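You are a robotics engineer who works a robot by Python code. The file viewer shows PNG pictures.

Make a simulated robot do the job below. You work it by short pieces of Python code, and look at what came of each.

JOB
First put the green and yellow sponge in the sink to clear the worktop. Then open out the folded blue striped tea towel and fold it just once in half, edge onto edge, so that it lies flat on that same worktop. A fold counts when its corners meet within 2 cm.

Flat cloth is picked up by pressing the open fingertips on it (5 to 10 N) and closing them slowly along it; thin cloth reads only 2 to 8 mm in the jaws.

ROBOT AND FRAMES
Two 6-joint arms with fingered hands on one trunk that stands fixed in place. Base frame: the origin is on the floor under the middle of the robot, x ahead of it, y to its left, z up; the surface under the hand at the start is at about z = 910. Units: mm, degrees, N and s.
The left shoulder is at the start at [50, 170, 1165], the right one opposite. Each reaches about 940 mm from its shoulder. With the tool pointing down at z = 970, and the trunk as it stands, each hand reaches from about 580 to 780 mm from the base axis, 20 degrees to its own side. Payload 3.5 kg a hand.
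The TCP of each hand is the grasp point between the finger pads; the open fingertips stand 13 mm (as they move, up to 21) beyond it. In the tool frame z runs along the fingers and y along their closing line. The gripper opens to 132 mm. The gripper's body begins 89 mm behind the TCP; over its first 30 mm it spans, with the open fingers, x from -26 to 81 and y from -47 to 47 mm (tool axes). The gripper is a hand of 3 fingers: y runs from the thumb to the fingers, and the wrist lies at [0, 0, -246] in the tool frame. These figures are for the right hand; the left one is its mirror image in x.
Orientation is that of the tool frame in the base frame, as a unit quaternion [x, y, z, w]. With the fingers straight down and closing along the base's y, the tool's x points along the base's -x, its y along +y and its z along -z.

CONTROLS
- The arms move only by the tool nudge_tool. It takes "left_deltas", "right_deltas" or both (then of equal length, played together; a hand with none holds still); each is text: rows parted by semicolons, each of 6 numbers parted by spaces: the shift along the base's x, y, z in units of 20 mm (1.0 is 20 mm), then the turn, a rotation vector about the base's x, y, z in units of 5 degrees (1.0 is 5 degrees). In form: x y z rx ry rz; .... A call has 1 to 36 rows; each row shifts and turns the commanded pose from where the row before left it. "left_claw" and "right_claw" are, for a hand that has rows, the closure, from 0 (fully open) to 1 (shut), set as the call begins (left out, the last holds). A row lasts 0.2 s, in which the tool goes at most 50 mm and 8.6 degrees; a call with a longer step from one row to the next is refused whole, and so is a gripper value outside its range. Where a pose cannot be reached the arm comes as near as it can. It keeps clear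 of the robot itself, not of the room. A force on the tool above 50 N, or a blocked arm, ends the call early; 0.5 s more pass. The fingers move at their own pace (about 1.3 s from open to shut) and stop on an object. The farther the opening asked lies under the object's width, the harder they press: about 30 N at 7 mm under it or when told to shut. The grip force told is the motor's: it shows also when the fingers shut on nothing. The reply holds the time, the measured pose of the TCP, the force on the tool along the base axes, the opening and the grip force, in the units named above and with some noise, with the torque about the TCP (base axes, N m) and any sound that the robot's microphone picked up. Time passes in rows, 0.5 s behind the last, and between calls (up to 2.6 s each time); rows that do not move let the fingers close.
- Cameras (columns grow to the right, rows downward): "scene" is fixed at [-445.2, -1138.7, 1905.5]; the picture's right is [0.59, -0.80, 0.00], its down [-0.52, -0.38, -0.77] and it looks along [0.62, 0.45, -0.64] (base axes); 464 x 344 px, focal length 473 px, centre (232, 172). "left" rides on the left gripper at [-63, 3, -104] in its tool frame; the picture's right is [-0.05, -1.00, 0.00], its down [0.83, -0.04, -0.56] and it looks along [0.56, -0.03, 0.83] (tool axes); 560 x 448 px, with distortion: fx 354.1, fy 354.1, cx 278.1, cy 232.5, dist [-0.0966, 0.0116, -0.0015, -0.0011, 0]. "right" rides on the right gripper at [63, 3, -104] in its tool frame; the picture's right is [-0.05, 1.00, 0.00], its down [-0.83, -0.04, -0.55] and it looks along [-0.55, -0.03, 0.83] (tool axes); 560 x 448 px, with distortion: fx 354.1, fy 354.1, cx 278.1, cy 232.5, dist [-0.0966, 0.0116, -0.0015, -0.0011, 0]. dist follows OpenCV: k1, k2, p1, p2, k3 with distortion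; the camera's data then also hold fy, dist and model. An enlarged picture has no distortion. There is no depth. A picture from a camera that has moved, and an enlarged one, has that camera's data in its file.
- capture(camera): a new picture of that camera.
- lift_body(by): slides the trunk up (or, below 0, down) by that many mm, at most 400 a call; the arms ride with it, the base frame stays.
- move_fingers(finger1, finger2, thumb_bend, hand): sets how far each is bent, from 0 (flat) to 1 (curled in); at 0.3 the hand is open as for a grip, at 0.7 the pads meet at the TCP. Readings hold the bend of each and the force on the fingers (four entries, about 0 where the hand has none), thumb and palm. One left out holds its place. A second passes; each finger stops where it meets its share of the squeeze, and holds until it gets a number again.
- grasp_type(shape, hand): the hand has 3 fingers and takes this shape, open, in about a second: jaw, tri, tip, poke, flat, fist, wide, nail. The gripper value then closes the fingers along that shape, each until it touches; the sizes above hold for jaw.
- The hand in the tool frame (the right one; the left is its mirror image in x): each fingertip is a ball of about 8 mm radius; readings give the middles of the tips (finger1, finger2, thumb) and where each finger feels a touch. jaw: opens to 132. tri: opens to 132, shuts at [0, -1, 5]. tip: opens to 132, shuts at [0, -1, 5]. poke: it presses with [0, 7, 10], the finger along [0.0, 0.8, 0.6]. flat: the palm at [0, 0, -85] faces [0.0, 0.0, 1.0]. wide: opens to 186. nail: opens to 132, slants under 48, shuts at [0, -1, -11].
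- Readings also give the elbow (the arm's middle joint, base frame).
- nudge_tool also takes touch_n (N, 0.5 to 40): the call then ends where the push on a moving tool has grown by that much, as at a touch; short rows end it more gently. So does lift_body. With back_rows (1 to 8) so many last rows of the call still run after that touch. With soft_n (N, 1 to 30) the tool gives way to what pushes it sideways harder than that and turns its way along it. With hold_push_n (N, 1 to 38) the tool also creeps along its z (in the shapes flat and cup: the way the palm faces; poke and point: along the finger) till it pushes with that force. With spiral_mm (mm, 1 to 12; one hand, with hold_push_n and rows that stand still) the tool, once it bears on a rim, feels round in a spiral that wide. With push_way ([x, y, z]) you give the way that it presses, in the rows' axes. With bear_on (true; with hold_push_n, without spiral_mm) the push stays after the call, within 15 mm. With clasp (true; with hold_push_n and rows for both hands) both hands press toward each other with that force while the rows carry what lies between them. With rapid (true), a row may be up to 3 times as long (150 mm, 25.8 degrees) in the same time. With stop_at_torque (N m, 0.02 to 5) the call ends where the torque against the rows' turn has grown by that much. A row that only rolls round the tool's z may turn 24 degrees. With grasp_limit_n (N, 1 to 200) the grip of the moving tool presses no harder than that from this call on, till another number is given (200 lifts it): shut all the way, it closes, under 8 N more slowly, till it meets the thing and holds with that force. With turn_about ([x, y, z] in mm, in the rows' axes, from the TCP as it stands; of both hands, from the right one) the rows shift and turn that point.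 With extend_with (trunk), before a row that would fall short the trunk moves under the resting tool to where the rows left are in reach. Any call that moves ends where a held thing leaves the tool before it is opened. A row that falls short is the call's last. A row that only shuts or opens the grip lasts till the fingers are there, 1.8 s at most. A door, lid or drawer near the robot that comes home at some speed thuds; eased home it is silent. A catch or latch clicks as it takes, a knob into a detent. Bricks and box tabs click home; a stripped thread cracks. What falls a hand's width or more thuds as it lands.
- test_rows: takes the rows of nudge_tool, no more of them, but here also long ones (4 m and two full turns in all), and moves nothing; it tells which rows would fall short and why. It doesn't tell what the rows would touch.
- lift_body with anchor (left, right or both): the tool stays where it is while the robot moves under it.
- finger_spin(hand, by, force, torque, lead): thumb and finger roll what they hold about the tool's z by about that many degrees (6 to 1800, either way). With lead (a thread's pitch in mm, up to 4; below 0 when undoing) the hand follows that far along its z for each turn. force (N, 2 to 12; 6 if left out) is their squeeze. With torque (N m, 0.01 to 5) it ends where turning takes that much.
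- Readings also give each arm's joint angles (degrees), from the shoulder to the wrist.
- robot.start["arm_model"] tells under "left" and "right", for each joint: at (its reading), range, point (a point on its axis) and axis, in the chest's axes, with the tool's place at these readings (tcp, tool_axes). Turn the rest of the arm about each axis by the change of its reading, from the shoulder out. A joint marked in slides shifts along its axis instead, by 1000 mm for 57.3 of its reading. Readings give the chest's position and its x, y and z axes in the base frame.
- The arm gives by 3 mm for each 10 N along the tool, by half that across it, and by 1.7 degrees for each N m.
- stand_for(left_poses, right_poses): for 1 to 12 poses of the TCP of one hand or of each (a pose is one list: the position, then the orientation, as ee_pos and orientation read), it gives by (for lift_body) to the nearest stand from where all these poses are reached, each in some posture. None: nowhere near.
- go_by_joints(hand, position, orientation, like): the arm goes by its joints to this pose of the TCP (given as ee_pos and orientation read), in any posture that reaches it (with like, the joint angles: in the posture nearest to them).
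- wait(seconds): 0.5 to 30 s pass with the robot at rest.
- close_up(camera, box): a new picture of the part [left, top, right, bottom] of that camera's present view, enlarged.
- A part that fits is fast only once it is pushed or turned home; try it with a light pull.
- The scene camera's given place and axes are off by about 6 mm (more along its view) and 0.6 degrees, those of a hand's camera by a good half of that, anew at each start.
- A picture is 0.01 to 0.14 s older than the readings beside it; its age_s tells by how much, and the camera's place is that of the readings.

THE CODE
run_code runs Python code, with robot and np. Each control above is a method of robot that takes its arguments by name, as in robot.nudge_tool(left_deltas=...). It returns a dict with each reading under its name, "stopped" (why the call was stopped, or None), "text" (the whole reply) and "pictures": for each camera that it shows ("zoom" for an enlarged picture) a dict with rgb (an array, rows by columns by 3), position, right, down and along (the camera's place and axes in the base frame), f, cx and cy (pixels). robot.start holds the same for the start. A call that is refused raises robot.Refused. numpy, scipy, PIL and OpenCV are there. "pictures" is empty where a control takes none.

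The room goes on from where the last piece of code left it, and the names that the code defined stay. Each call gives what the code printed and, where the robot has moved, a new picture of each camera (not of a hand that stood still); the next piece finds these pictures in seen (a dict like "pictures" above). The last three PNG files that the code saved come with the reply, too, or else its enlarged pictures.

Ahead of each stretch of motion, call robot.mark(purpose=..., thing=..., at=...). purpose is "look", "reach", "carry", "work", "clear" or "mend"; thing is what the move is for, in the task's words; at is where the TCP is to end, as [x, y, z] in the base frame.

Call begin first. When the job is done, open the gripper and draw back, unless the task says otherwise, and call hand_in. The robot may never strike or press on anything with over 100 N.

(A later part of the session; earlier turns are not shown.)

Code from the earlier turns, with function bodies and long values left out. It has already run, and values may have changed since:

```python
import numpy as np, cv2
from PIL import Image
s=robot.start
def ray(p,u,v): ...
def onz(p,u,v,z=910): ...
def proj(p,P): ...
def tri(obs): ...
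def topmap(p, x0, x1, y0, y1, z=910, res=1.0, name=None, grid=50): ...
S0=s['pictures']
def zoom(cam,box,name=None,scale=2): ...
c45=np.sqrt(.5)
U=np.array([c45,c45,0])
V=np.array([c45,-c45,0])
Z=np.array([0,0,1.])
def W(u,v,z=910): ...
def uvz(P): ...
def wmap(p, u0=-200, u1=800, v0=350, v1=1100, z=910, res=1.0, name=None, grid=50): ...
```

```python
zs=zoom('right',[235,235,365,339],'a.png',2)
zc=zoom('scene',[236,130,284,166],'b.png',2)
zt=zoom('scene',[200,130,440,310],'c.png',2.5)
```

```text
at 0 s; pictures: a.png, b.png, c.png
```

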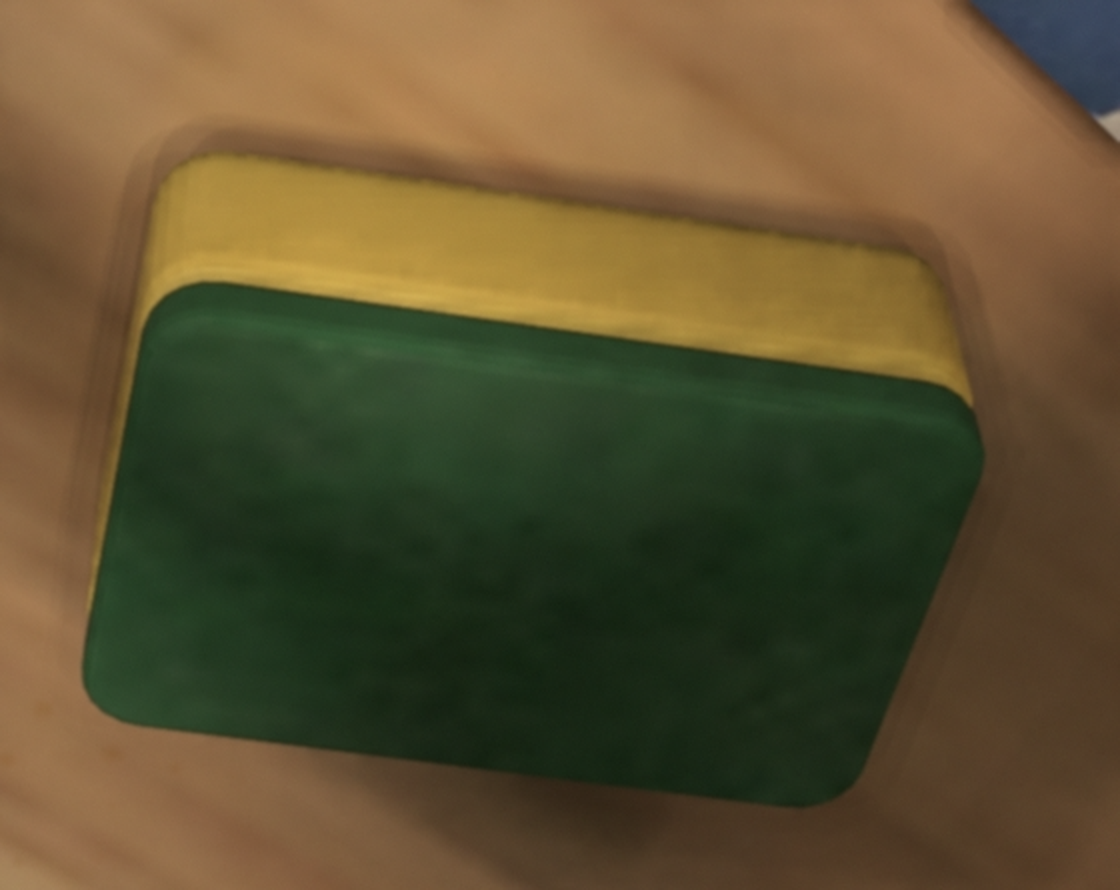

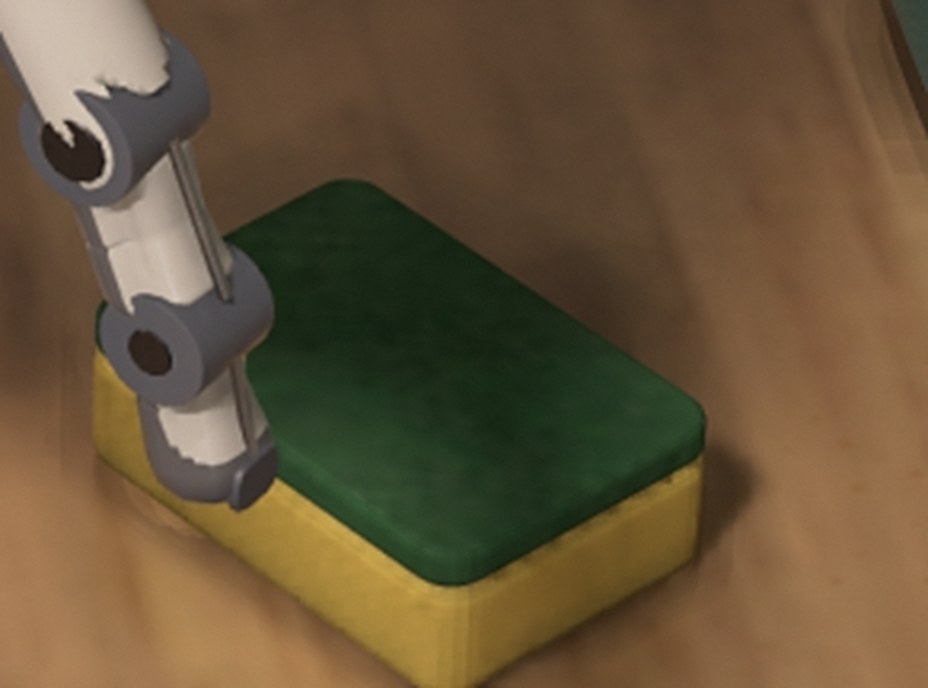

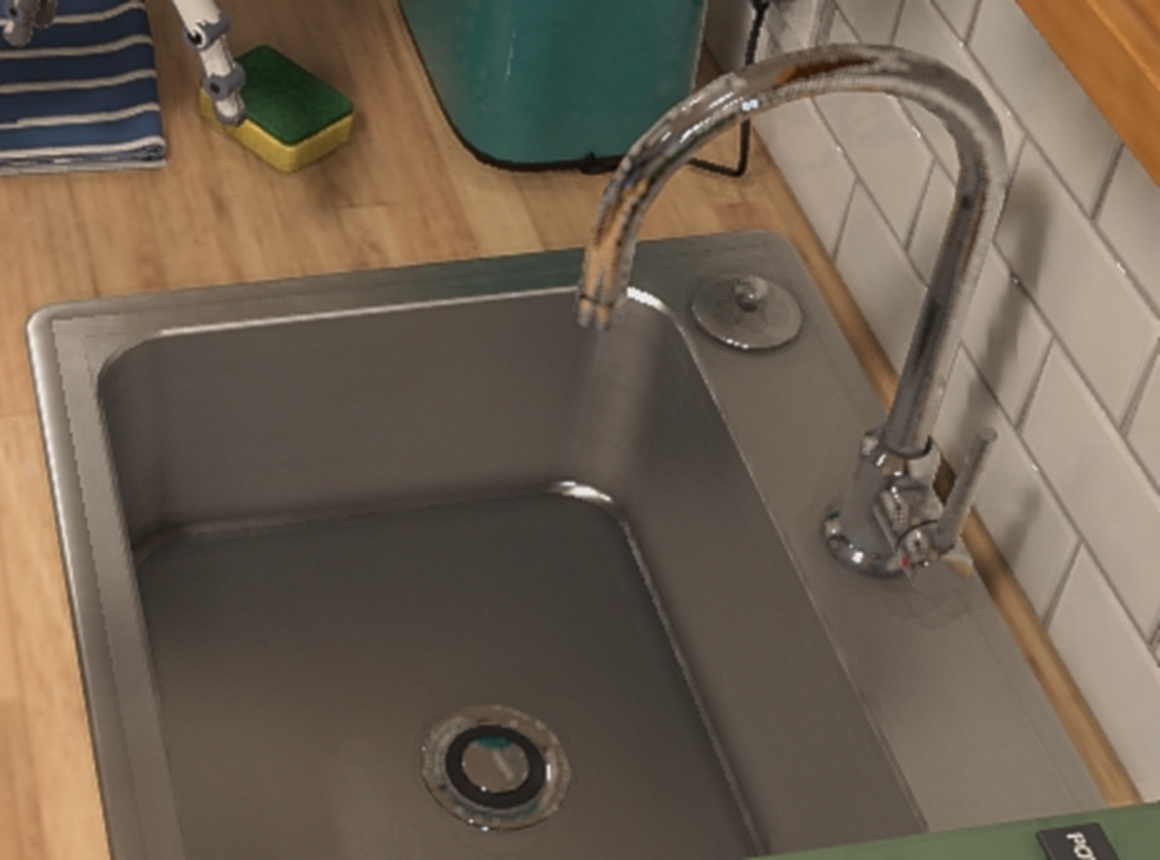

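```python
from scipy.spatial.transform import Rotation as R
def tips(r,h):
    Rm=R.from_quat(r[h+'_orientation']).as_matrix()
    return np.array(r[h+'_ee_pos'])+np.array(r[h+'_fingertips'])@Rm.T
print(tips(s,'right'),tips(s,'left'))
print(proj(zc,tips(s,'right'))*2)
print(proj(S0['scene'],tips(s,'right'))*3,proj(S0['scene'],tips(s,'left'))*3)
print(proj(S0['right'],tips(s,'right')),proj(S0['left'],tips(s,'left')))
for zz in (935,940,945):
    C=np.array([onz(zs,u/2,v/2,zz) for u,v in [(150,315),(995,420),(845,812),(75,720)]])
    print(zz,C.round(0),C.mean(0),np.linalg.norm(C-np.roll(C,1,0),axis=1))
print([onz(zs,u/2,v/2,910).round(0) for u,v in [(165,148),(935,255)]])
print('drain',uvz(tri([(S0['right'],-6,27),(zt,496/2.5,766/2.5)])))
print('spongecorner',tri([(zs,160/2,325/2),(zc,450/2,555/2)]), tri([(zs,95/2,705/2),(zc,700/2,415/2)]), tri([(zs,835/2,795/2),(zc,348/2,182/2)]))
```

```text
[[ 414.2482337  -405.16629647 1078.0482337 ]
 [ 438.3481867  -405.21329637 1077.4481867 ]
 [ 425.9494081  -554.59189882 1078.8494081 ]] [[ 525.00917619  -17.4        1151.32380918]
 [ 500.00922619  -18.         1151.27380923]
 [ 513.40799939 -167.6        1151.900608  ]]
[[-590.18168213  221.9720828 ]
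 [-492.73843471  151.53848239]
 [ 247.1553601   535.92867573]]
[[614.5255305  424.84774327]
 [629.82305865 413.79043542]
 [745.97832287 474.13550762]] [[405.38734791 203.60676655]
 [389.59613385 212.36114962]
 [497.39284733 246.70245798]]
[[488.23027194 166.45069557]
 [470.92059093 224.44963736]
 [ 72.9307545  216.44437044]] [[ 54.68708357 171.35574769]
 [ 74.91579504 232.33482281]
 [477.49113304 221.12801963]]
935 [[ 576. -510.  935.]
 [ 597. -416.  935.]
 [ 662. -431.  935.]
 [ 640. -526.  935.]] [ 618.6390325  -470.78064506  935.        ] [65.46189603 96.37097454 66.56231194 97.17937293]
940 [[ 572. -510.  940.]
 [ 592. -417.  940.]
 [ 656. -432.  940.]
 [ 634. -525.  940.]] [ 613.61455537 -470.87190059  940.        ] [64.16869381 94.46716232 65.24737096 95.25959077]
945 [[ 568. -509.  945.]
 [ 588. -419.  945.]
 [ 650. -433.  945.]
 [ 629. -524.  945.]] [ 608.59007823 -470.96315612  945.        ] [62.8754916  92.5633501  63.93242999 93.33980861]
[array([ 572., -510.,  910.]), array([ 593., -419.,  910.])]
drain [-317.61605776  821.12107564  744.33891369]
spongecorner [ 555.60571123 -506.2171905   966.3124265 ] [ 613.94253606 -518.42534233  963.25009953] [ 625.94547515 -437.450857    969.75560877]
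at 0 s; pictures: none, as the robot has not moved
```

```python
from scipy.spatial.transform import Slerp
from scipy.interpolate import PchipInterpolator
RD=R.from_quat([0,1,0,0])
def yawR(a): return R.from_euler('z',a,degrees=True)*RD
last={k:v for k,v in s.items()}
cmd={h:[np.array(s[h+'_ee_pos'],float),R.from_quat(s[h+'_orientation'])] for h in ('left','right')}
LOG=[]
def upd(r):
    for k,v in r.items():
        if k not in('pictures','text'): last[k]=v
def resync(h): cmd[h]=[np.array(last[h+'_ee_pos'],float),R.from_quat(last[h+'_orientation'])]
def show(r,hands=('left','right')):
    print('t',r.get('t'),'stopped',r.get('stopped'))
    for h in hands:
        if h+'_ee_pos' in r:
            print(' ',h,'uvz',uvz(r[h+'_ee_pos']).round(1),'F',r[h+'_contact_force'],'w',r[h+'_grip_width'],'gf',r[h+'_grip_force'],'J',r[h+'_joint angles'],'ff',r.get(h+'_finger forces'))
    for l in r['text'].split('\n'):
        if any(k in l.lower() for k in('sound','short','heard','thud','click','left the')): print('  !',l)
def dense(h,wps,N=400):
    P=[cmd[h][0]]+[np.array(w[0],float) for w in wps]
    Q=[cmd[h][1]]
    for w in wps: Q.append(w[1] if len(w)>1 and w[1] is not None else Q[-1])
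    return np.array(P),R.concatenate(Q)
def plan(paths,speed=30,aspeed=7,n=None,ease=True):
    # paths: hand -> list of (pos,rot); same number of waypoints for both hands
    D={h:dense(h,w) for h,w in paths.items()}
    seg=np.max([np.maximum(np.linalg.norm(np.diff(P,axis=0),axis=1)/speed,np.degrees((Q[1:]*Q[:-1].inv()).magnitude())/aspeed) for P,Q in D.values()],axis=0)
    seg=np.maximum(seg,1e-3); T=np.r_[0,np.cumsum(seg)]
    if n is None: n=max(1,int(np.ceil(T[-1]*1.05))+(1 if ease and T[-1]>2 else 0))
    w=np.ones(n)
    if ease and n>3: w[0]=w[-1]=0.5
    t=np.r_[0,np.cumsum(w)]/w.sum()*T[-1]; t[-1]=T[-1]
    out={}
    for h,(P,Q) in D.items():
        p=PchipInterpolator(T,P)(t); q=Slerp(T,Q)(np.clip(t,0,T[-1]))
        out[h]=(p,q)
    return out
def rows(p,q,a=0,b=None,pad=0):
    dp=np.diff(p,axis=0)/20; dq=np.degrees((q[1:]*q[:-1].inv()).as_rotvec())/5
    M=np.hstack([dp,dq])[a:b]
    if pad: M=np.vstack([M,np.zeros((pad,6))])
    return ';'.join(' '.join('%.4f'%x for x in r) for r in M)
def test(paths,**kw):
    pl=plan(paths,**kw)
    r=robot.test_rows(**{h+'_deltas':rows(*pl[h]) for h in pl}); print(r['text'])
def move(paths,speed=30,aspeed=7,n=None,ease=True,pad=0,quiet=False,**kw):
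    pl=plan(paths,speed,aspeed,n,ease)
    m=len(next(iter(pl.values()))[0])-1
    a=0
    while a<m:
        b=min(m,a+36-pad)
        r=robot.nudge_tool(**{h+'_deltas':rows(*pl[h],a,b,pad if b==m else 0) for h in pl},**kw)
        upd(r); LOG.append(r)
        for h in pl: cmd[h]=[pl[h][0][b],pl[h][1][b]]
        if r['stopped']:
            for h in pl: resync(h)
            break
        a=b
    if not quiet: show(r,list(pl))
    return r
def still(h,n=2,**kw):
    hs=[h] if isinstance(h,str) else h
    r=robot.nudge_tool(**{x+'_deltas':';'.join(['0 0 0 0 0 0']*n) for x in hs},**kw); upd(r); LOG.append(r); show(r,hs); return r
sp=np.array([614,-471,934.])
robot.mark(purpose='reach',thing='green and yellow sponge',at=sp.tolist())
r=move({'right':[([590,-472,1040],yawR(-11)),([614,-471,995],yawR(-12.3))]},speed=35)
print(r['text'])
P1=r['pictures']
```

```text
t 2.9 stopped None
  right uvz [101.  766.4 997.6] F [-0.2, -0.6, -0.3] w 131.9 gf 0.1 J [28.0, 97.2, 0.0, 12.7, -0.1, -97.0, -105.7] ff [0.0, 0.0, 0.0, 0.1, 0.0, 0.0]
t: 2.9
left_ee_pos: [513.6, -91.7, 1155.6]
left_orientation: [0.0, 1.0, 0.001, 0.0]
left_contact_force: [0.2, 0.5, 0.4]
left_torque: [-0.02, -0.01, 0.0]
left_grip_width: 131.6
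left_grip_force: 0.1
left_shape: jaw
left_bend: [0.3, 0.3, 0.3]
left_finger forces: [0.0, 0.1, 0.0, 0.0, 0.0, 0.0]
left_fingertips: [[-11.9, 74.3, 4.6], [13.1, 73.7, 4.6], [-0.3, -75.9, 4.0]]
left_joint angles: [-29.5, 114.2, 0.0, 9.3, 0.0, -114.2, 119.5]
left_elbow: [431.8, -48.2, 1362.1]
right_ee_pos: [613.3, -470.5, 997.6]
right_orientation: [0.107, 0.994, -0.001, 0.001]
right_contact_force: [-0.2, -0.6, -0.3]
right_torque: [0.01, -0.02, -0.02]
right_grip_width: 131.9
right_grip_force: 0.1
right_shape: jaw
right_bend: [0.3, 0.3, 0.3]
right_finger forces: [0.0, 0.0, 0.0, 0.1, 0.0, 0.0]
right_fingertips: [[12.0, 74.1, 5.0], [-12.1, 74.1, 5.6], [0.0, -75.3, 3.9]]
right_joint angles: [28.0, 97.2, 0.0, 12.7, -0.1, -97.0, -105.7]
right_elbow: [523.0, -422.9, 1232.7]
right joints allow a turn about the tool's z of: [270.0, -60.0]
trunk travel left (down, up): [-650.0, 60.0]
chest position: [1.3, -0.4, 1163.9]
chest axes: [[1.0, 0.0, -0.001], [0.0, 1.0, 0.0007], [0.001, -0.0007, 1.0]]
at 3 s; pictures: scene, right
```

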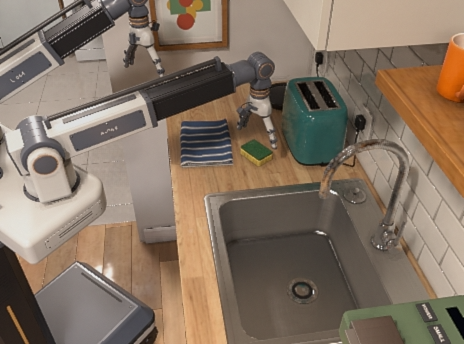

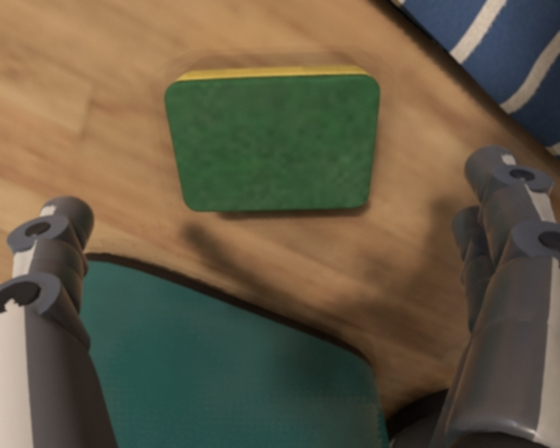

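```python
p=seen['right']
C=np.array([onz(p,u,v,940) for u,v in [(163,83),(382,76),(369,208),(186,211)]]);print(C.round(0),C.mean(0))
print(tri([(p,271,148),(zs,505/2,585/2)]))
z1=zoom('scene',[170,110,250,172],'a.png',2.5)
z2=zoom('right',[380,0,560,160],'b.png',2)
z3=zoom('scene',[205,112,237,136],'c.png',2)
```

```text
[[ 567. -509.  940.]
 [ 589. -417.  940.]
 [ 653. -431.  940.]
 [ 630. -525.  940.]] [ 609.88809169 -470.72663468  940.        ]
[ 605.46278176 -471.87985192  948.89551704]
at 3 s; pictures: a.png, b.png, c.png
```

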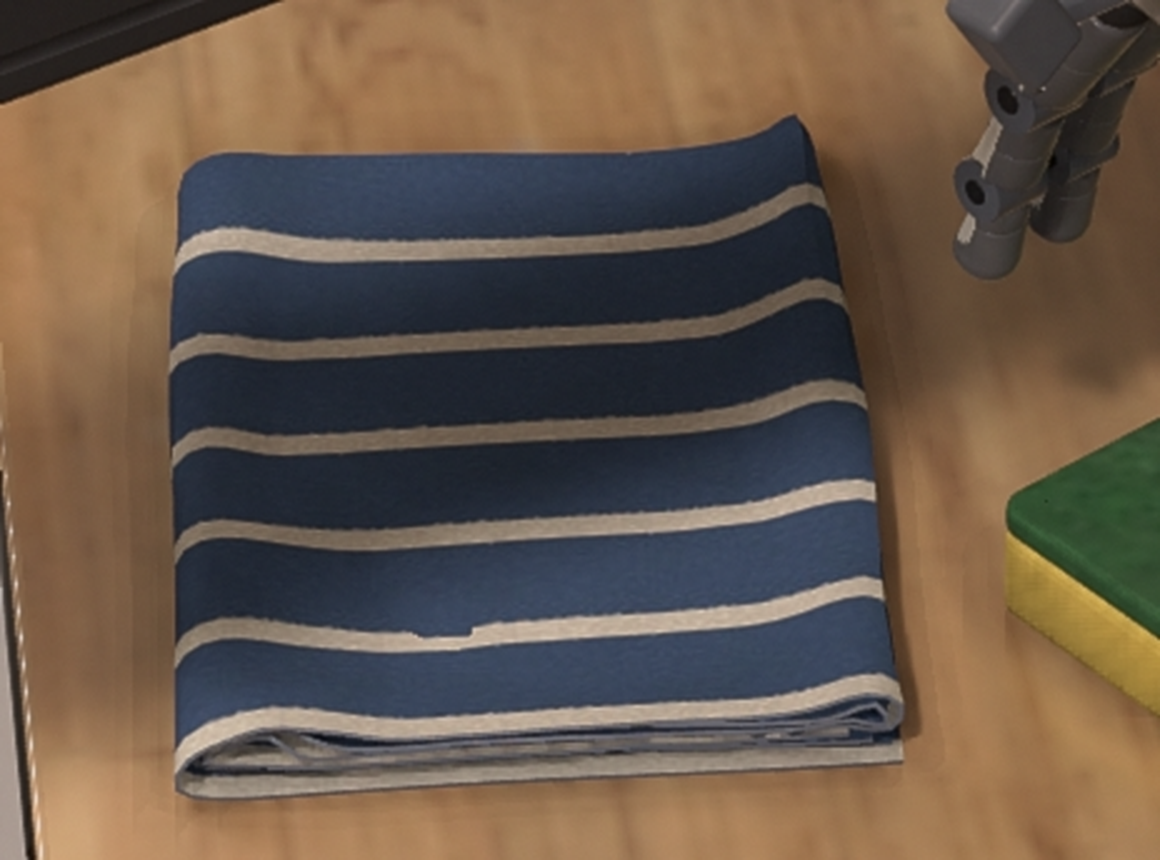

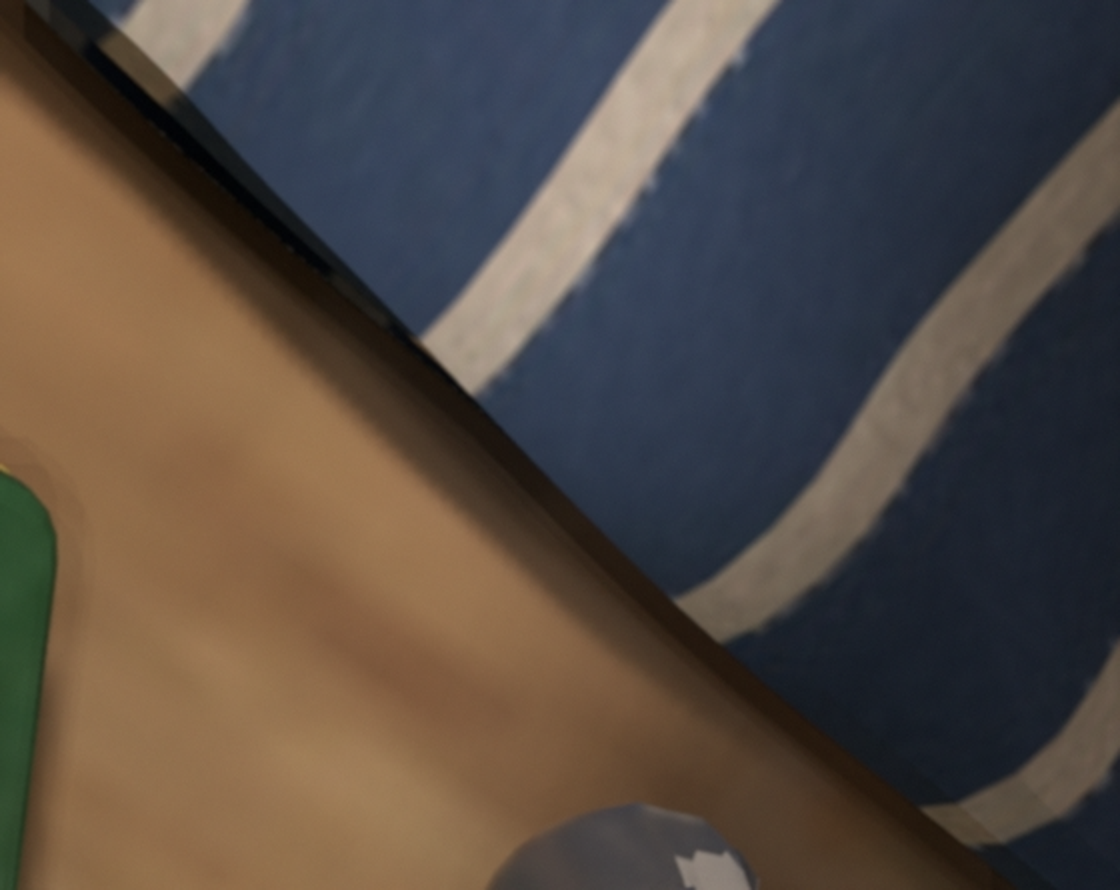

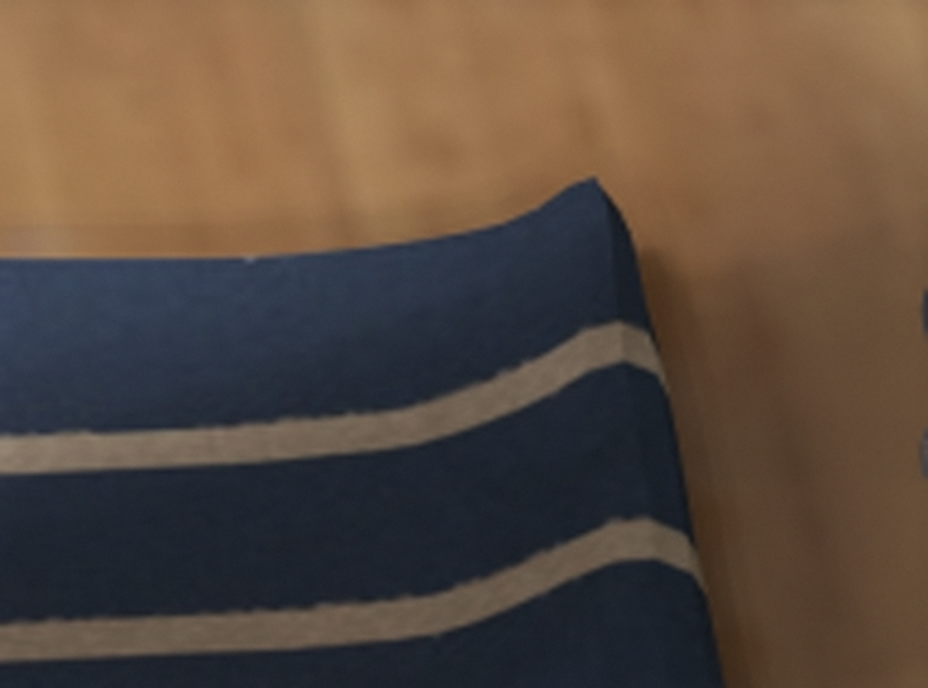

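```python
robot.mark(purpose='reach',thing='green and yellow sponge',at=[610,-471,934])
r=move({'right':[([610,-471,934],None)]},speed=22)
r=still('right',1,right_claw=0.45,grasp_limit_n=8)
print(r['right_fingertips'])
```

```text
t 4.2 stopped None
  right uvz [ 99.5 762.9 937.7] F [0.4, 1.1, -0.1] w 131.9 gf 0.0 J [28.1, 91.8, 0.0, 12.2, -0.1, -91.6, -105.8] ff [0.0, 0.0, 0.0, 0.0, 0.0, 0.1]
t 5.8 stopped None
  right uvz [ 98.9 762.5 937.5] F [0.3, -0.4, 1.6] w 78.5 gf 7.5 J [28.2, 91.8, 0.0, 12.2, -0.1, -91.6, -105.8] ff [0.1, 0.1, 0.0, 0.0, 0.1, 0.0]
[[12.5, 45.4, 5.4], [-12.1, 45.6, 4.9], [0.4, -51.0, 4.6]]
at 6 s; pictures: scene, right
```

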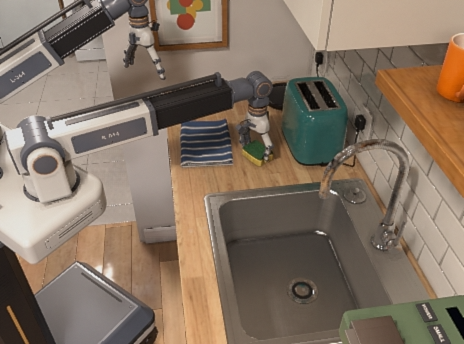

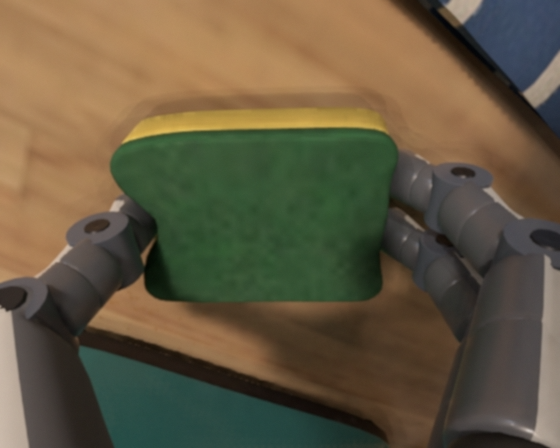

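```python
tgt=W(-220,730,775)
robot.mark(purpose='carry',thing='green and yellow sponge',at=tgt.tolist())
path={'right':[(W(85,760,985),None),(W(-60,742,1000),yawR(-18)),(W(-195,731,975),yawR(-25)),(W(-220,730,890),yawR(-26))]}
test({'right':path['right']+[(tgt,None)]})
r=move(path,speed=35)
```

```text
every row is in reach
right fingertips at the last pose, as now bent (base frame): [[368.0, -628.0, 772.0], [389.0, -639.0, 772.0], [339.0, -714.0, 774.0]]
t 10.0 stopped None
  right uvz [-219.8  728.7  892.9] F [-0.3, 0.3, -0.7] w 71.4 gf 0.8 J [58.1, 87.6, 0.0, 9.6, -0.1, -87.3, -122.4] ff [0.0, 0.0, 0.0, 0.1, 0.0, 0.0]
at 10 s; pictures: scene, right
```

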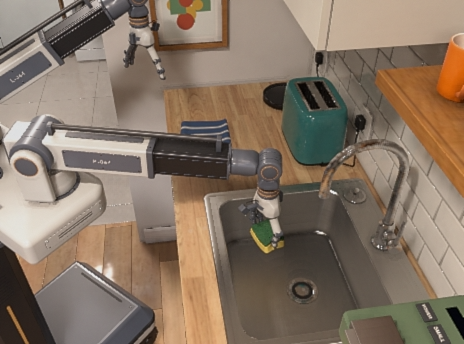

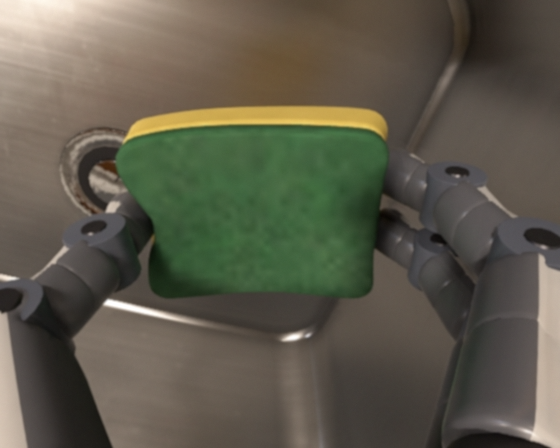

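```python
p=seen['right']
print('drain',uvz(tri([(S0['right'],-6,27),(p,106,173)])))
sc=dict(zt); sc['cx']-=2.1*zt['f']/472.6; sc['cy']-=4.2*zt['f']/472.6
print('drain',uvz(tri([(sc,496/2.5,766/2.5),(p,106,173)])))
print('corner',uvz(tri([(sc,575/2.5,490/2.5),(p,297,337)])))
r=move({'right':[(W(-220,730,795),None)]},speed=30)
r=move({'right':[(W(-220,730,755),None)]},speed=5,ease=False,touch_n=2)
```

```text
drain [-379.32992381  879.63189808  630.52055845]
drain [-334.65964753  819.42885317  743.88622987]
corner [-140.89553286  928.70088231  766.68455616]
t 11.4 stopped None
  right uvz [-219.3  728.4  794.5] F [-0.1, -0.5, 0.3] w 71.4 gf 0.5 J [58.2, 78.4, 0.0, 10.2, -0.1, -78.2, -122.4] ff [0.1, 0.0, 0.1, 0.0, 0.0, 0.0]
t 13.8 stopped stopped in row 9 (right hand): the force on the tool changed by as much as was asked; the commanded pose now lies on the row's line, as far along as the tool got
  right uvz [-219.2  727.2  767.6] F [-0.9, -0.5, 0.4] w 72.0 gf 0.6 J [58.2, 75.6, 0.0, 10.6, -0.2, -75.4, -122.4] ff [0.1, 0.1, 0.0, 0.0, 0.0, 0.0]
at 14 s; pictures: scene, right
```

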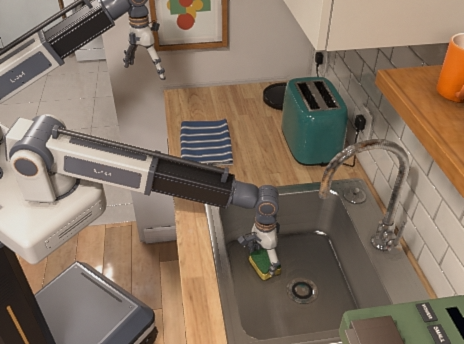

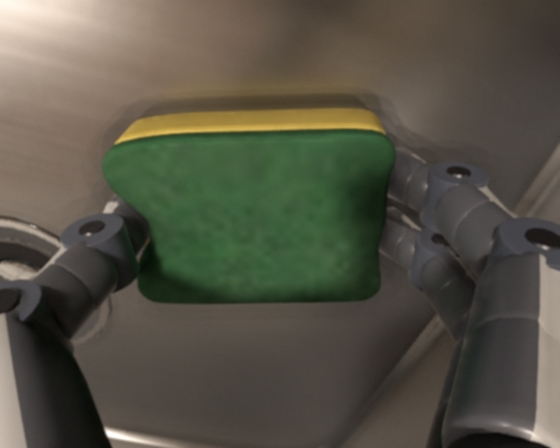

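```python
def fixs(p):
    q=dict(p); k=p['f']/472.6; q['cx']=p['cx']+DS[0]*k; q['cy']=p['cy']+DS[1]*k; return q
DS=[-2.1,-4.2]
q=fixs(z1)
for nm,u,v,zz in [('O1corner',903,762,911),('nearfront',180,795,913),('farfront',182,175,920),('farwall',797,117,935),('top near',540,722,922),('top far',500,153,922)]:
    print(nm,uvz(onz(q,u/2.5,v/2.5,zz)).round(0))
print('right cam O1 corner',uvz(onz(S0['right'],331.5,212,911)).round(0),'nearfront',uvz(onz(S0['right'],504,80,913)).round(0))
st=[uvz(onz(q,540/2.5,v/2.5,922))[0] for v in (716,623,528,433,340,246,153)];print(np.round(st),np.diff(st))
zc2=zoom('scene',[236,210,300,290],'a.png',2)
print(proj(fixs(zc2),tips(last,'right'))*2)
zl=zoom('scene',[115,40,175,85],'b.png',2)
print(proj(fixs(zl),tips(last,'left'))*2)
wmap(fixs(seen['scene']),-200,700,400,1150,res=0.9,name='c.png');
```

```text
O1corner [ 66. 681. 911.]
nearfront [ 77. 510. 913.]
farfront [324. 528. 920.]
farwall [305. 690. 935.]
top near [ 81. 596. 922.]
top far [319. 612. 922.]
right cam O1 corner [ 67. 682. 911.] nearfront [ 80. 511. 913.]
[ 83. 118. 156. 194. 234. 275. 317.] [35.31303128 37.37183307 38.75756514 39.35939876 41.28943978 42.427153  ]
[[329.54570679 361.63682239]
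 [386.76178175 338.83439695]
 [489.7670821  528.54221492]]
[[282.1136934  362.45561053]
 [201.62209814 406.86871431]
 [751.13478349 583.25701607]]
at 14 s; pictures: a.png, b.png, c.png
```

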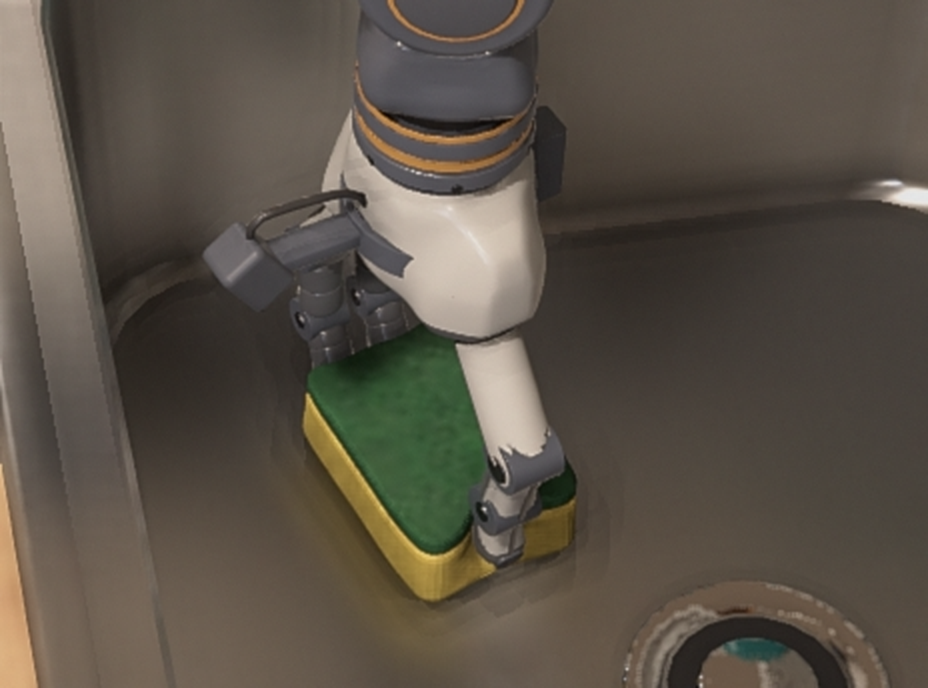

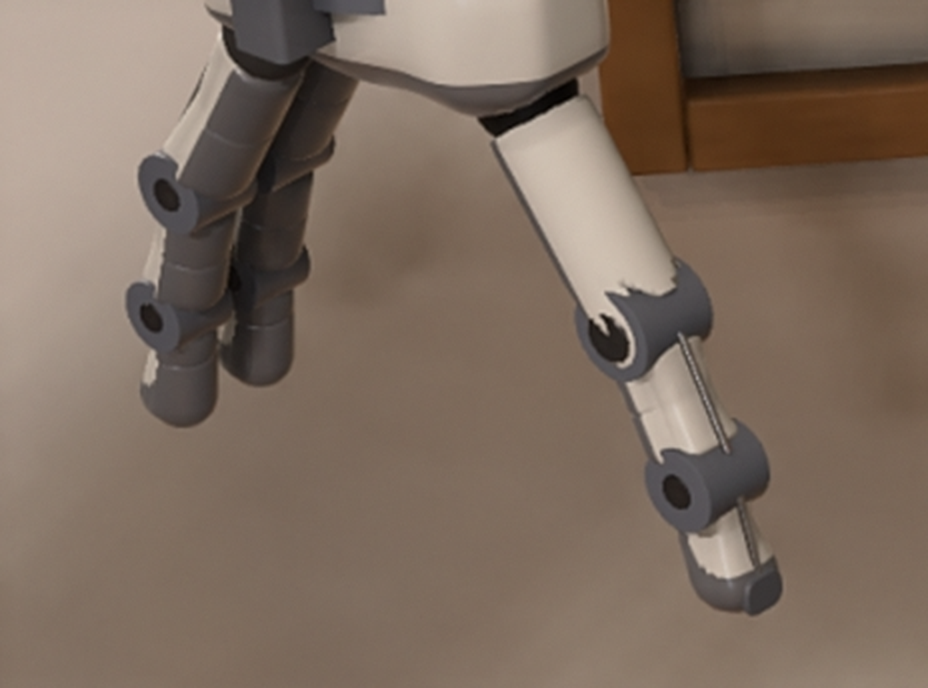

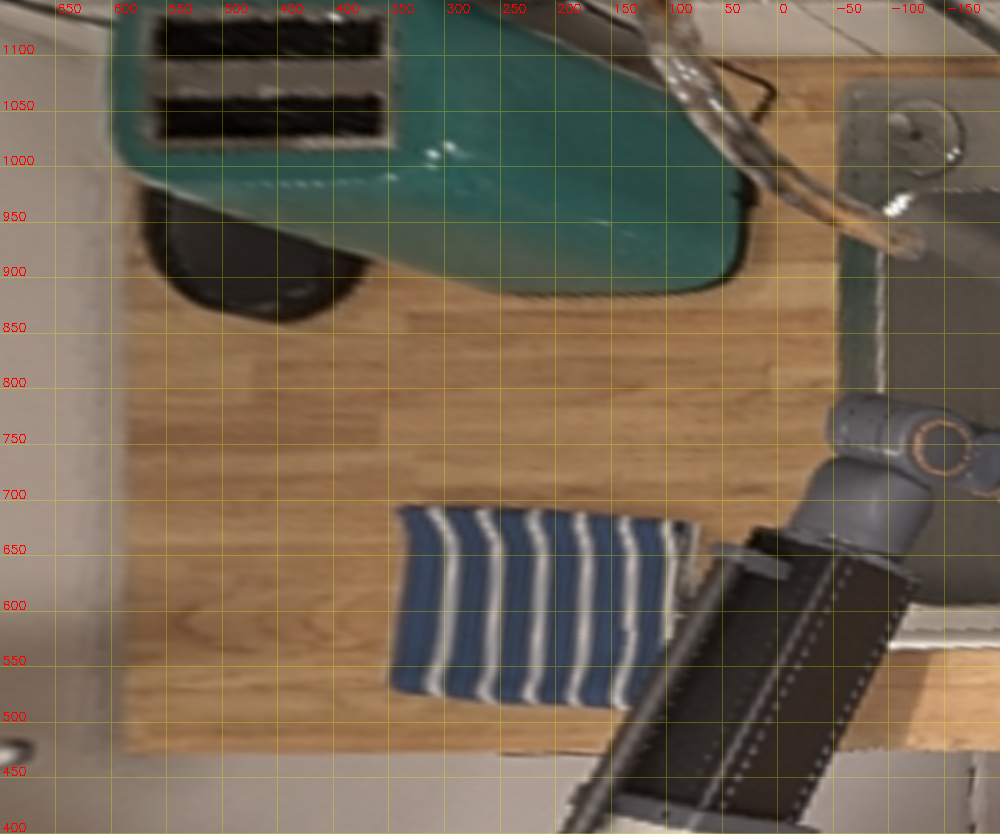

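```python
CAL=[(zc,np.array([425.95,-554.59,1078.85]),(207/2,455/2)),(zc2,tips(last,'right')[2],(500/2,540/2))]
for P,uv in zip(tips(last,'left'),[(260,352),(178,392),(732,578)]): CAL.append((zl,P,(uv[0]/2,uv[1]/2)))
for P,uv in zip(tips(LOG[0],'right')[:2],[(988,245),(1062,207)]): CAL.append((z1,P,(uv[0]/2.5,uv[1]/2.5)))
robot.mark(purpose='clear',thing='green and yellow sponge',at=W(-215,725,960).tolist())
r=still('right',1,right_claw=0.0,grasp_limit_n=200)
r=move({'right':[(W(-218,727,880),yawR(-28)),(W(-190,715,975),yawR(-32))]},speed=40,ease=False)
robot.mark(purpose='reach',thing='blue striped tea towel',at=W(195,602,936).tolist())
r=move({'right':[(W(0,660,1015),yawR(-42)),(W(180,606,1000),yawR(-49)),(W(195,602,965),yawR(-49))]},speed=38)
```

```text
t 14.9 stopped None
  right uvz [-219.1  727.3  767.3] F [0.8, -0.1, 0.4] w 131.8 gf 0.0 J [58.2, 75.6, 0.0, 10.6, -0.1, -75.4, -122.4] ff [0.0, 0.0, 0.0, 0.0, 0.0, 0.1]
t 16.8 stopped None
  right uvz [-190.5  716.4  973.2] F [-1.0, 0.4, 0.7] w 131.8 gf 0.1 J [55.6, 95.7, 0.0, 8.7, -0.2, -95.7, -113.4] ff [0.0, 0.1, 0.0, 0.0, 0.1, 0.0]
t 20.4 stopped None
  right uvz [194.4 603.2 964.6] F [0.5, -1.3, 0.3] w 131.8 gf 0.0 J [13.0, 95.0, 0.0, 6.2, -0.1, -95.0, -53.7] ff [0.1, 0.1, 0.0, 0.0, 0.0, 0.0]
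at 20 s; pictures: scene, right
```

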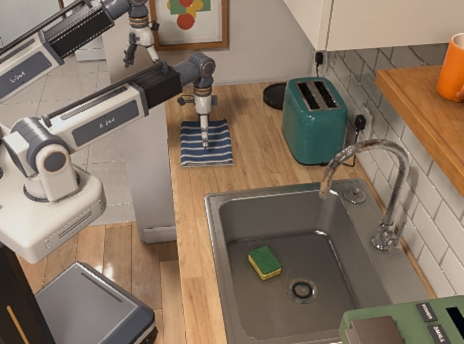

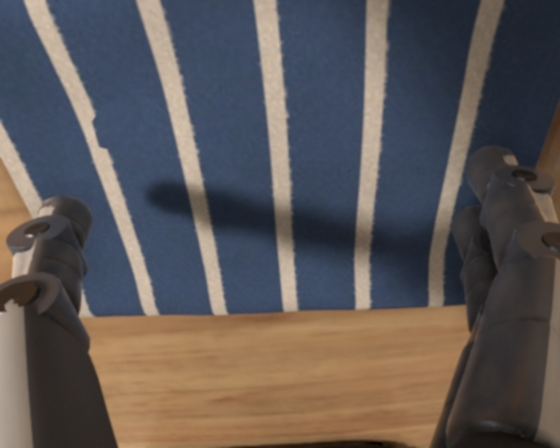

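```python
r=move({'right':[(W(195,602,925),None)]},speed=4,ease=False,touch_n=3)
z1=zoom('scene',[170,110,250,172],'a.png',2.5)
print(r['text'])
```

```text
t 23.3 stopped stopped in row 11 (right hand): the force on the tool changed by as much as was asked; the commanded pose now lies on the row's line, as far along as the tool got
  right uvz [193.8 603.9 928.2] F [0.2, -0.5, 2.9] w 130.7 gf 0.0 J [13.0, 91.3, 0.0, 6.1, -0.1, -91.2, -53.7] ff [0.1, 0.0, 0.1, 0.1, 0.0, 0.1]
t: 23.3
left_ee_pos: [513.4, -91.5, 1155.6]
left_orientation: [0.0, 1.0, 0.001, 0.0]
left_contact_force: [0.3, 0.0, 0.3]
left_torque: [0.01, 0.0, -0.02]
left_grip_width: 131.6
left_grip_force: 0.1
left_shape: jaw
left_bend: [0.3, 0.3, 0.3]
left_finger forces: [0.0, 0.0, 0.0, 0.1, 0.0, 0.0]
left_fingertips: [[-11.9, 74.3, 4.6], [13.1, 73.7, 4.6], [-0.3, -75.9, 4.0]]
left_joint angles: [-29.5, 114.2, 0.0, 9.3, 0.0, -114.2, 119.5]
left_elbow: [431.9, -47.8, 1363.0]
right_ee_pos: [564.1, -290.0, 928.2]
right_orientation: [0.417, 0.909, 0.0, 0.001]
right_contact_force: [0.2, -0.5, 2.9]
right_torque: [0.04, -0.04, 0.01]
right_grip_width: 130.7
right_grip_force: 0.0
right_shape: jaw
right_bend: [0.3, 0.3, 0.31]
right_finger forces: [0.1, 0.0, 0.1, 0.1, 0.0, 0.1]
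right_fingertips: [[12.0, 74.0, 5.3], [-11.6, 73.4, 5.3], [-0.6, -75.4, 3.9]]
right_joint angles: [13.0, 91.3, 0.0, 6.1, -0.1, -91.2, -53.7]
right_elbow: [465.8, -265.3, 1173.9]
right joints allow a turn about the tool's z of: [220.0, -110.0]
trunk travel left (down, up): [-650.0, 60.0]
chest position: [1.1, -0.1, 1163.8]
chest axes: [[1.0, 0.0, -0.0008], [0.0, 1.0, 0.0005], [0.0008, -0.0005, 1.0]]
stopped in row 11 (right hand): the force on the tool changed by as much as was asked; the commanded pose now lies on the row's line, as far along as the tool got
at 23 s; pictures: scene, right, a.png
```

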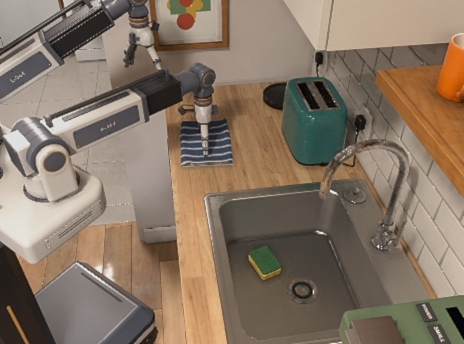

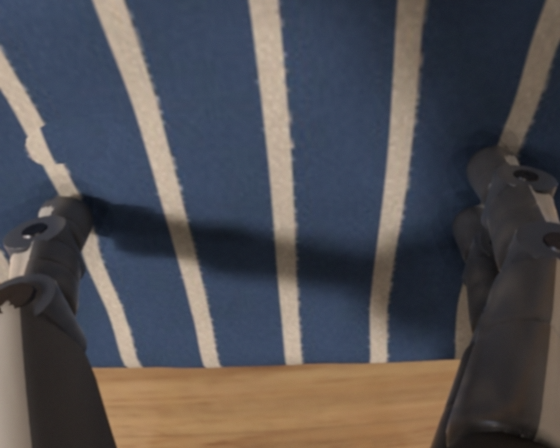

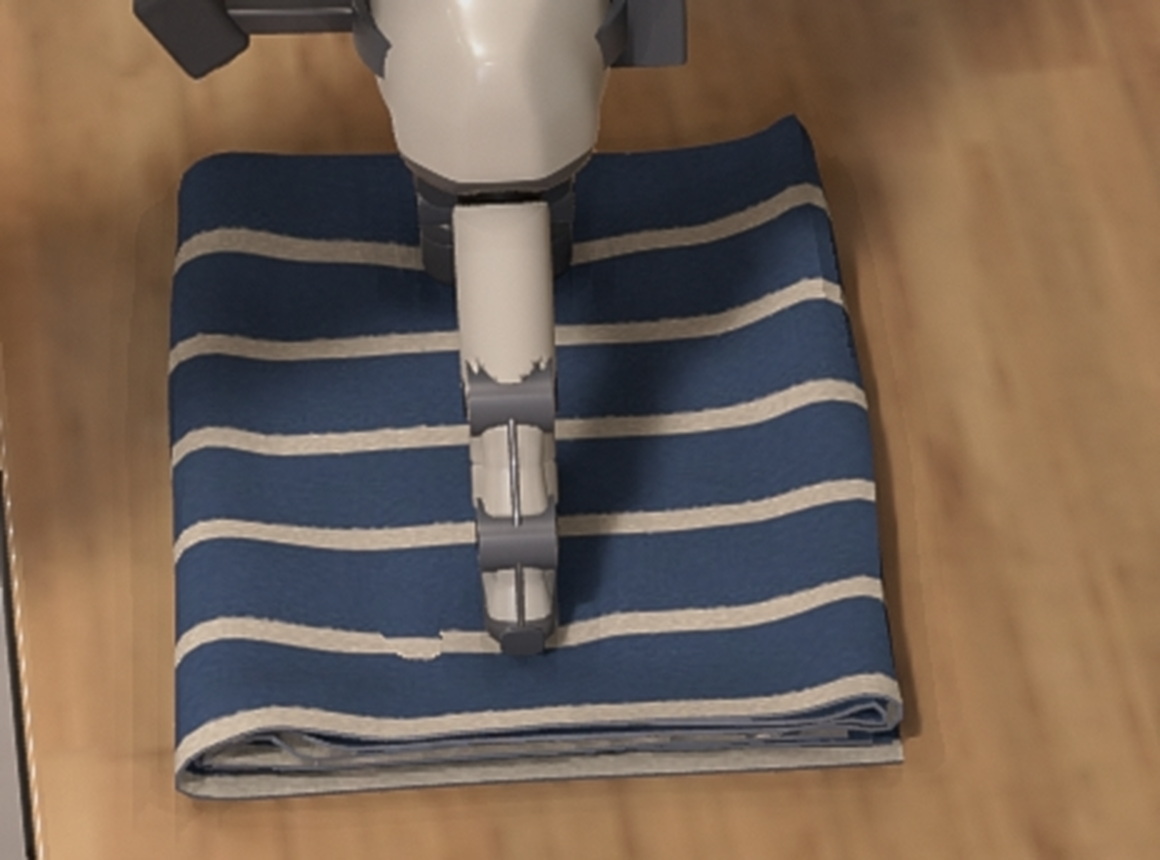

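```python
robot.mark(purpose='work',thing='blue striped tea towel',at=W(208,668,928).tolist())
zc_=cmd['right'][0][2]
r=move({'right':[(W(198,620,zc_),yawR(-70))]},speed=10,aspeed=4,hold_push_n=4)
z1=zoom('scene',[165,105,255,175],'a.png',2.5)
```

```text
t 25.2 stopped None
  right uvz [199.8 620.5 928.6] F [-1.1, 0.8, 3.2] w 130.8 gf 0.0 J [13.7, 91.2, 0.0, 7.1, 0.3, -91.2, -33.9] ff [0.0, 0.1, 0.1, 0.1, 0.0, 0.0]
at 25 s; pictures: scene, right, a.png
```

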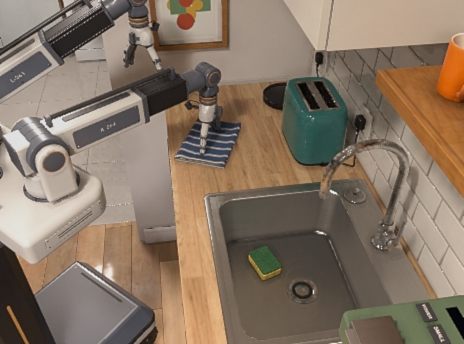

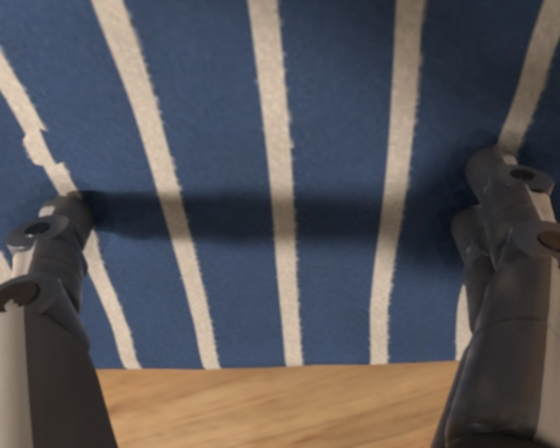

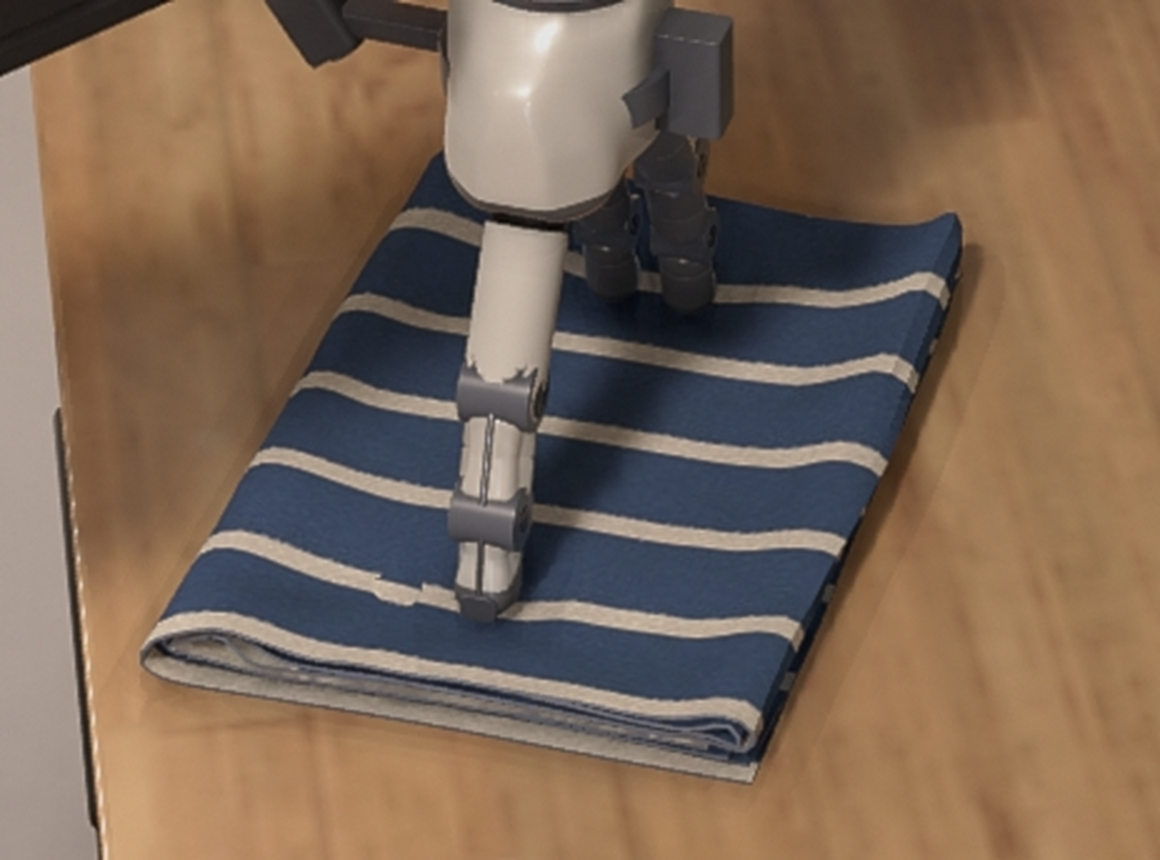

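```python
r=move({'right':[(W(208,668,zc_),yawR(-135))]},speed=12,aspeed=6,hold_push_n=4)
z1=zoom('scene',[170,110,270,185],'a.png',2.5)
z2=zoom('right',[0,0,560,448],'b.png',2)
```

```text
t 28.4 stopped None
  right uvz [209.1 666.6 928.9] F [-0.3, 0.5, 3.5] w 129.3 gf 0.0 J [15.1, 91.1, 0.0, 9.6, 0.1, -90.8, 29.6] ff [0.0, 0.0, 0.1, 0.1, 0.1, 0.1]
at 28 s; pictures: scene, right, a.png, b.png
```

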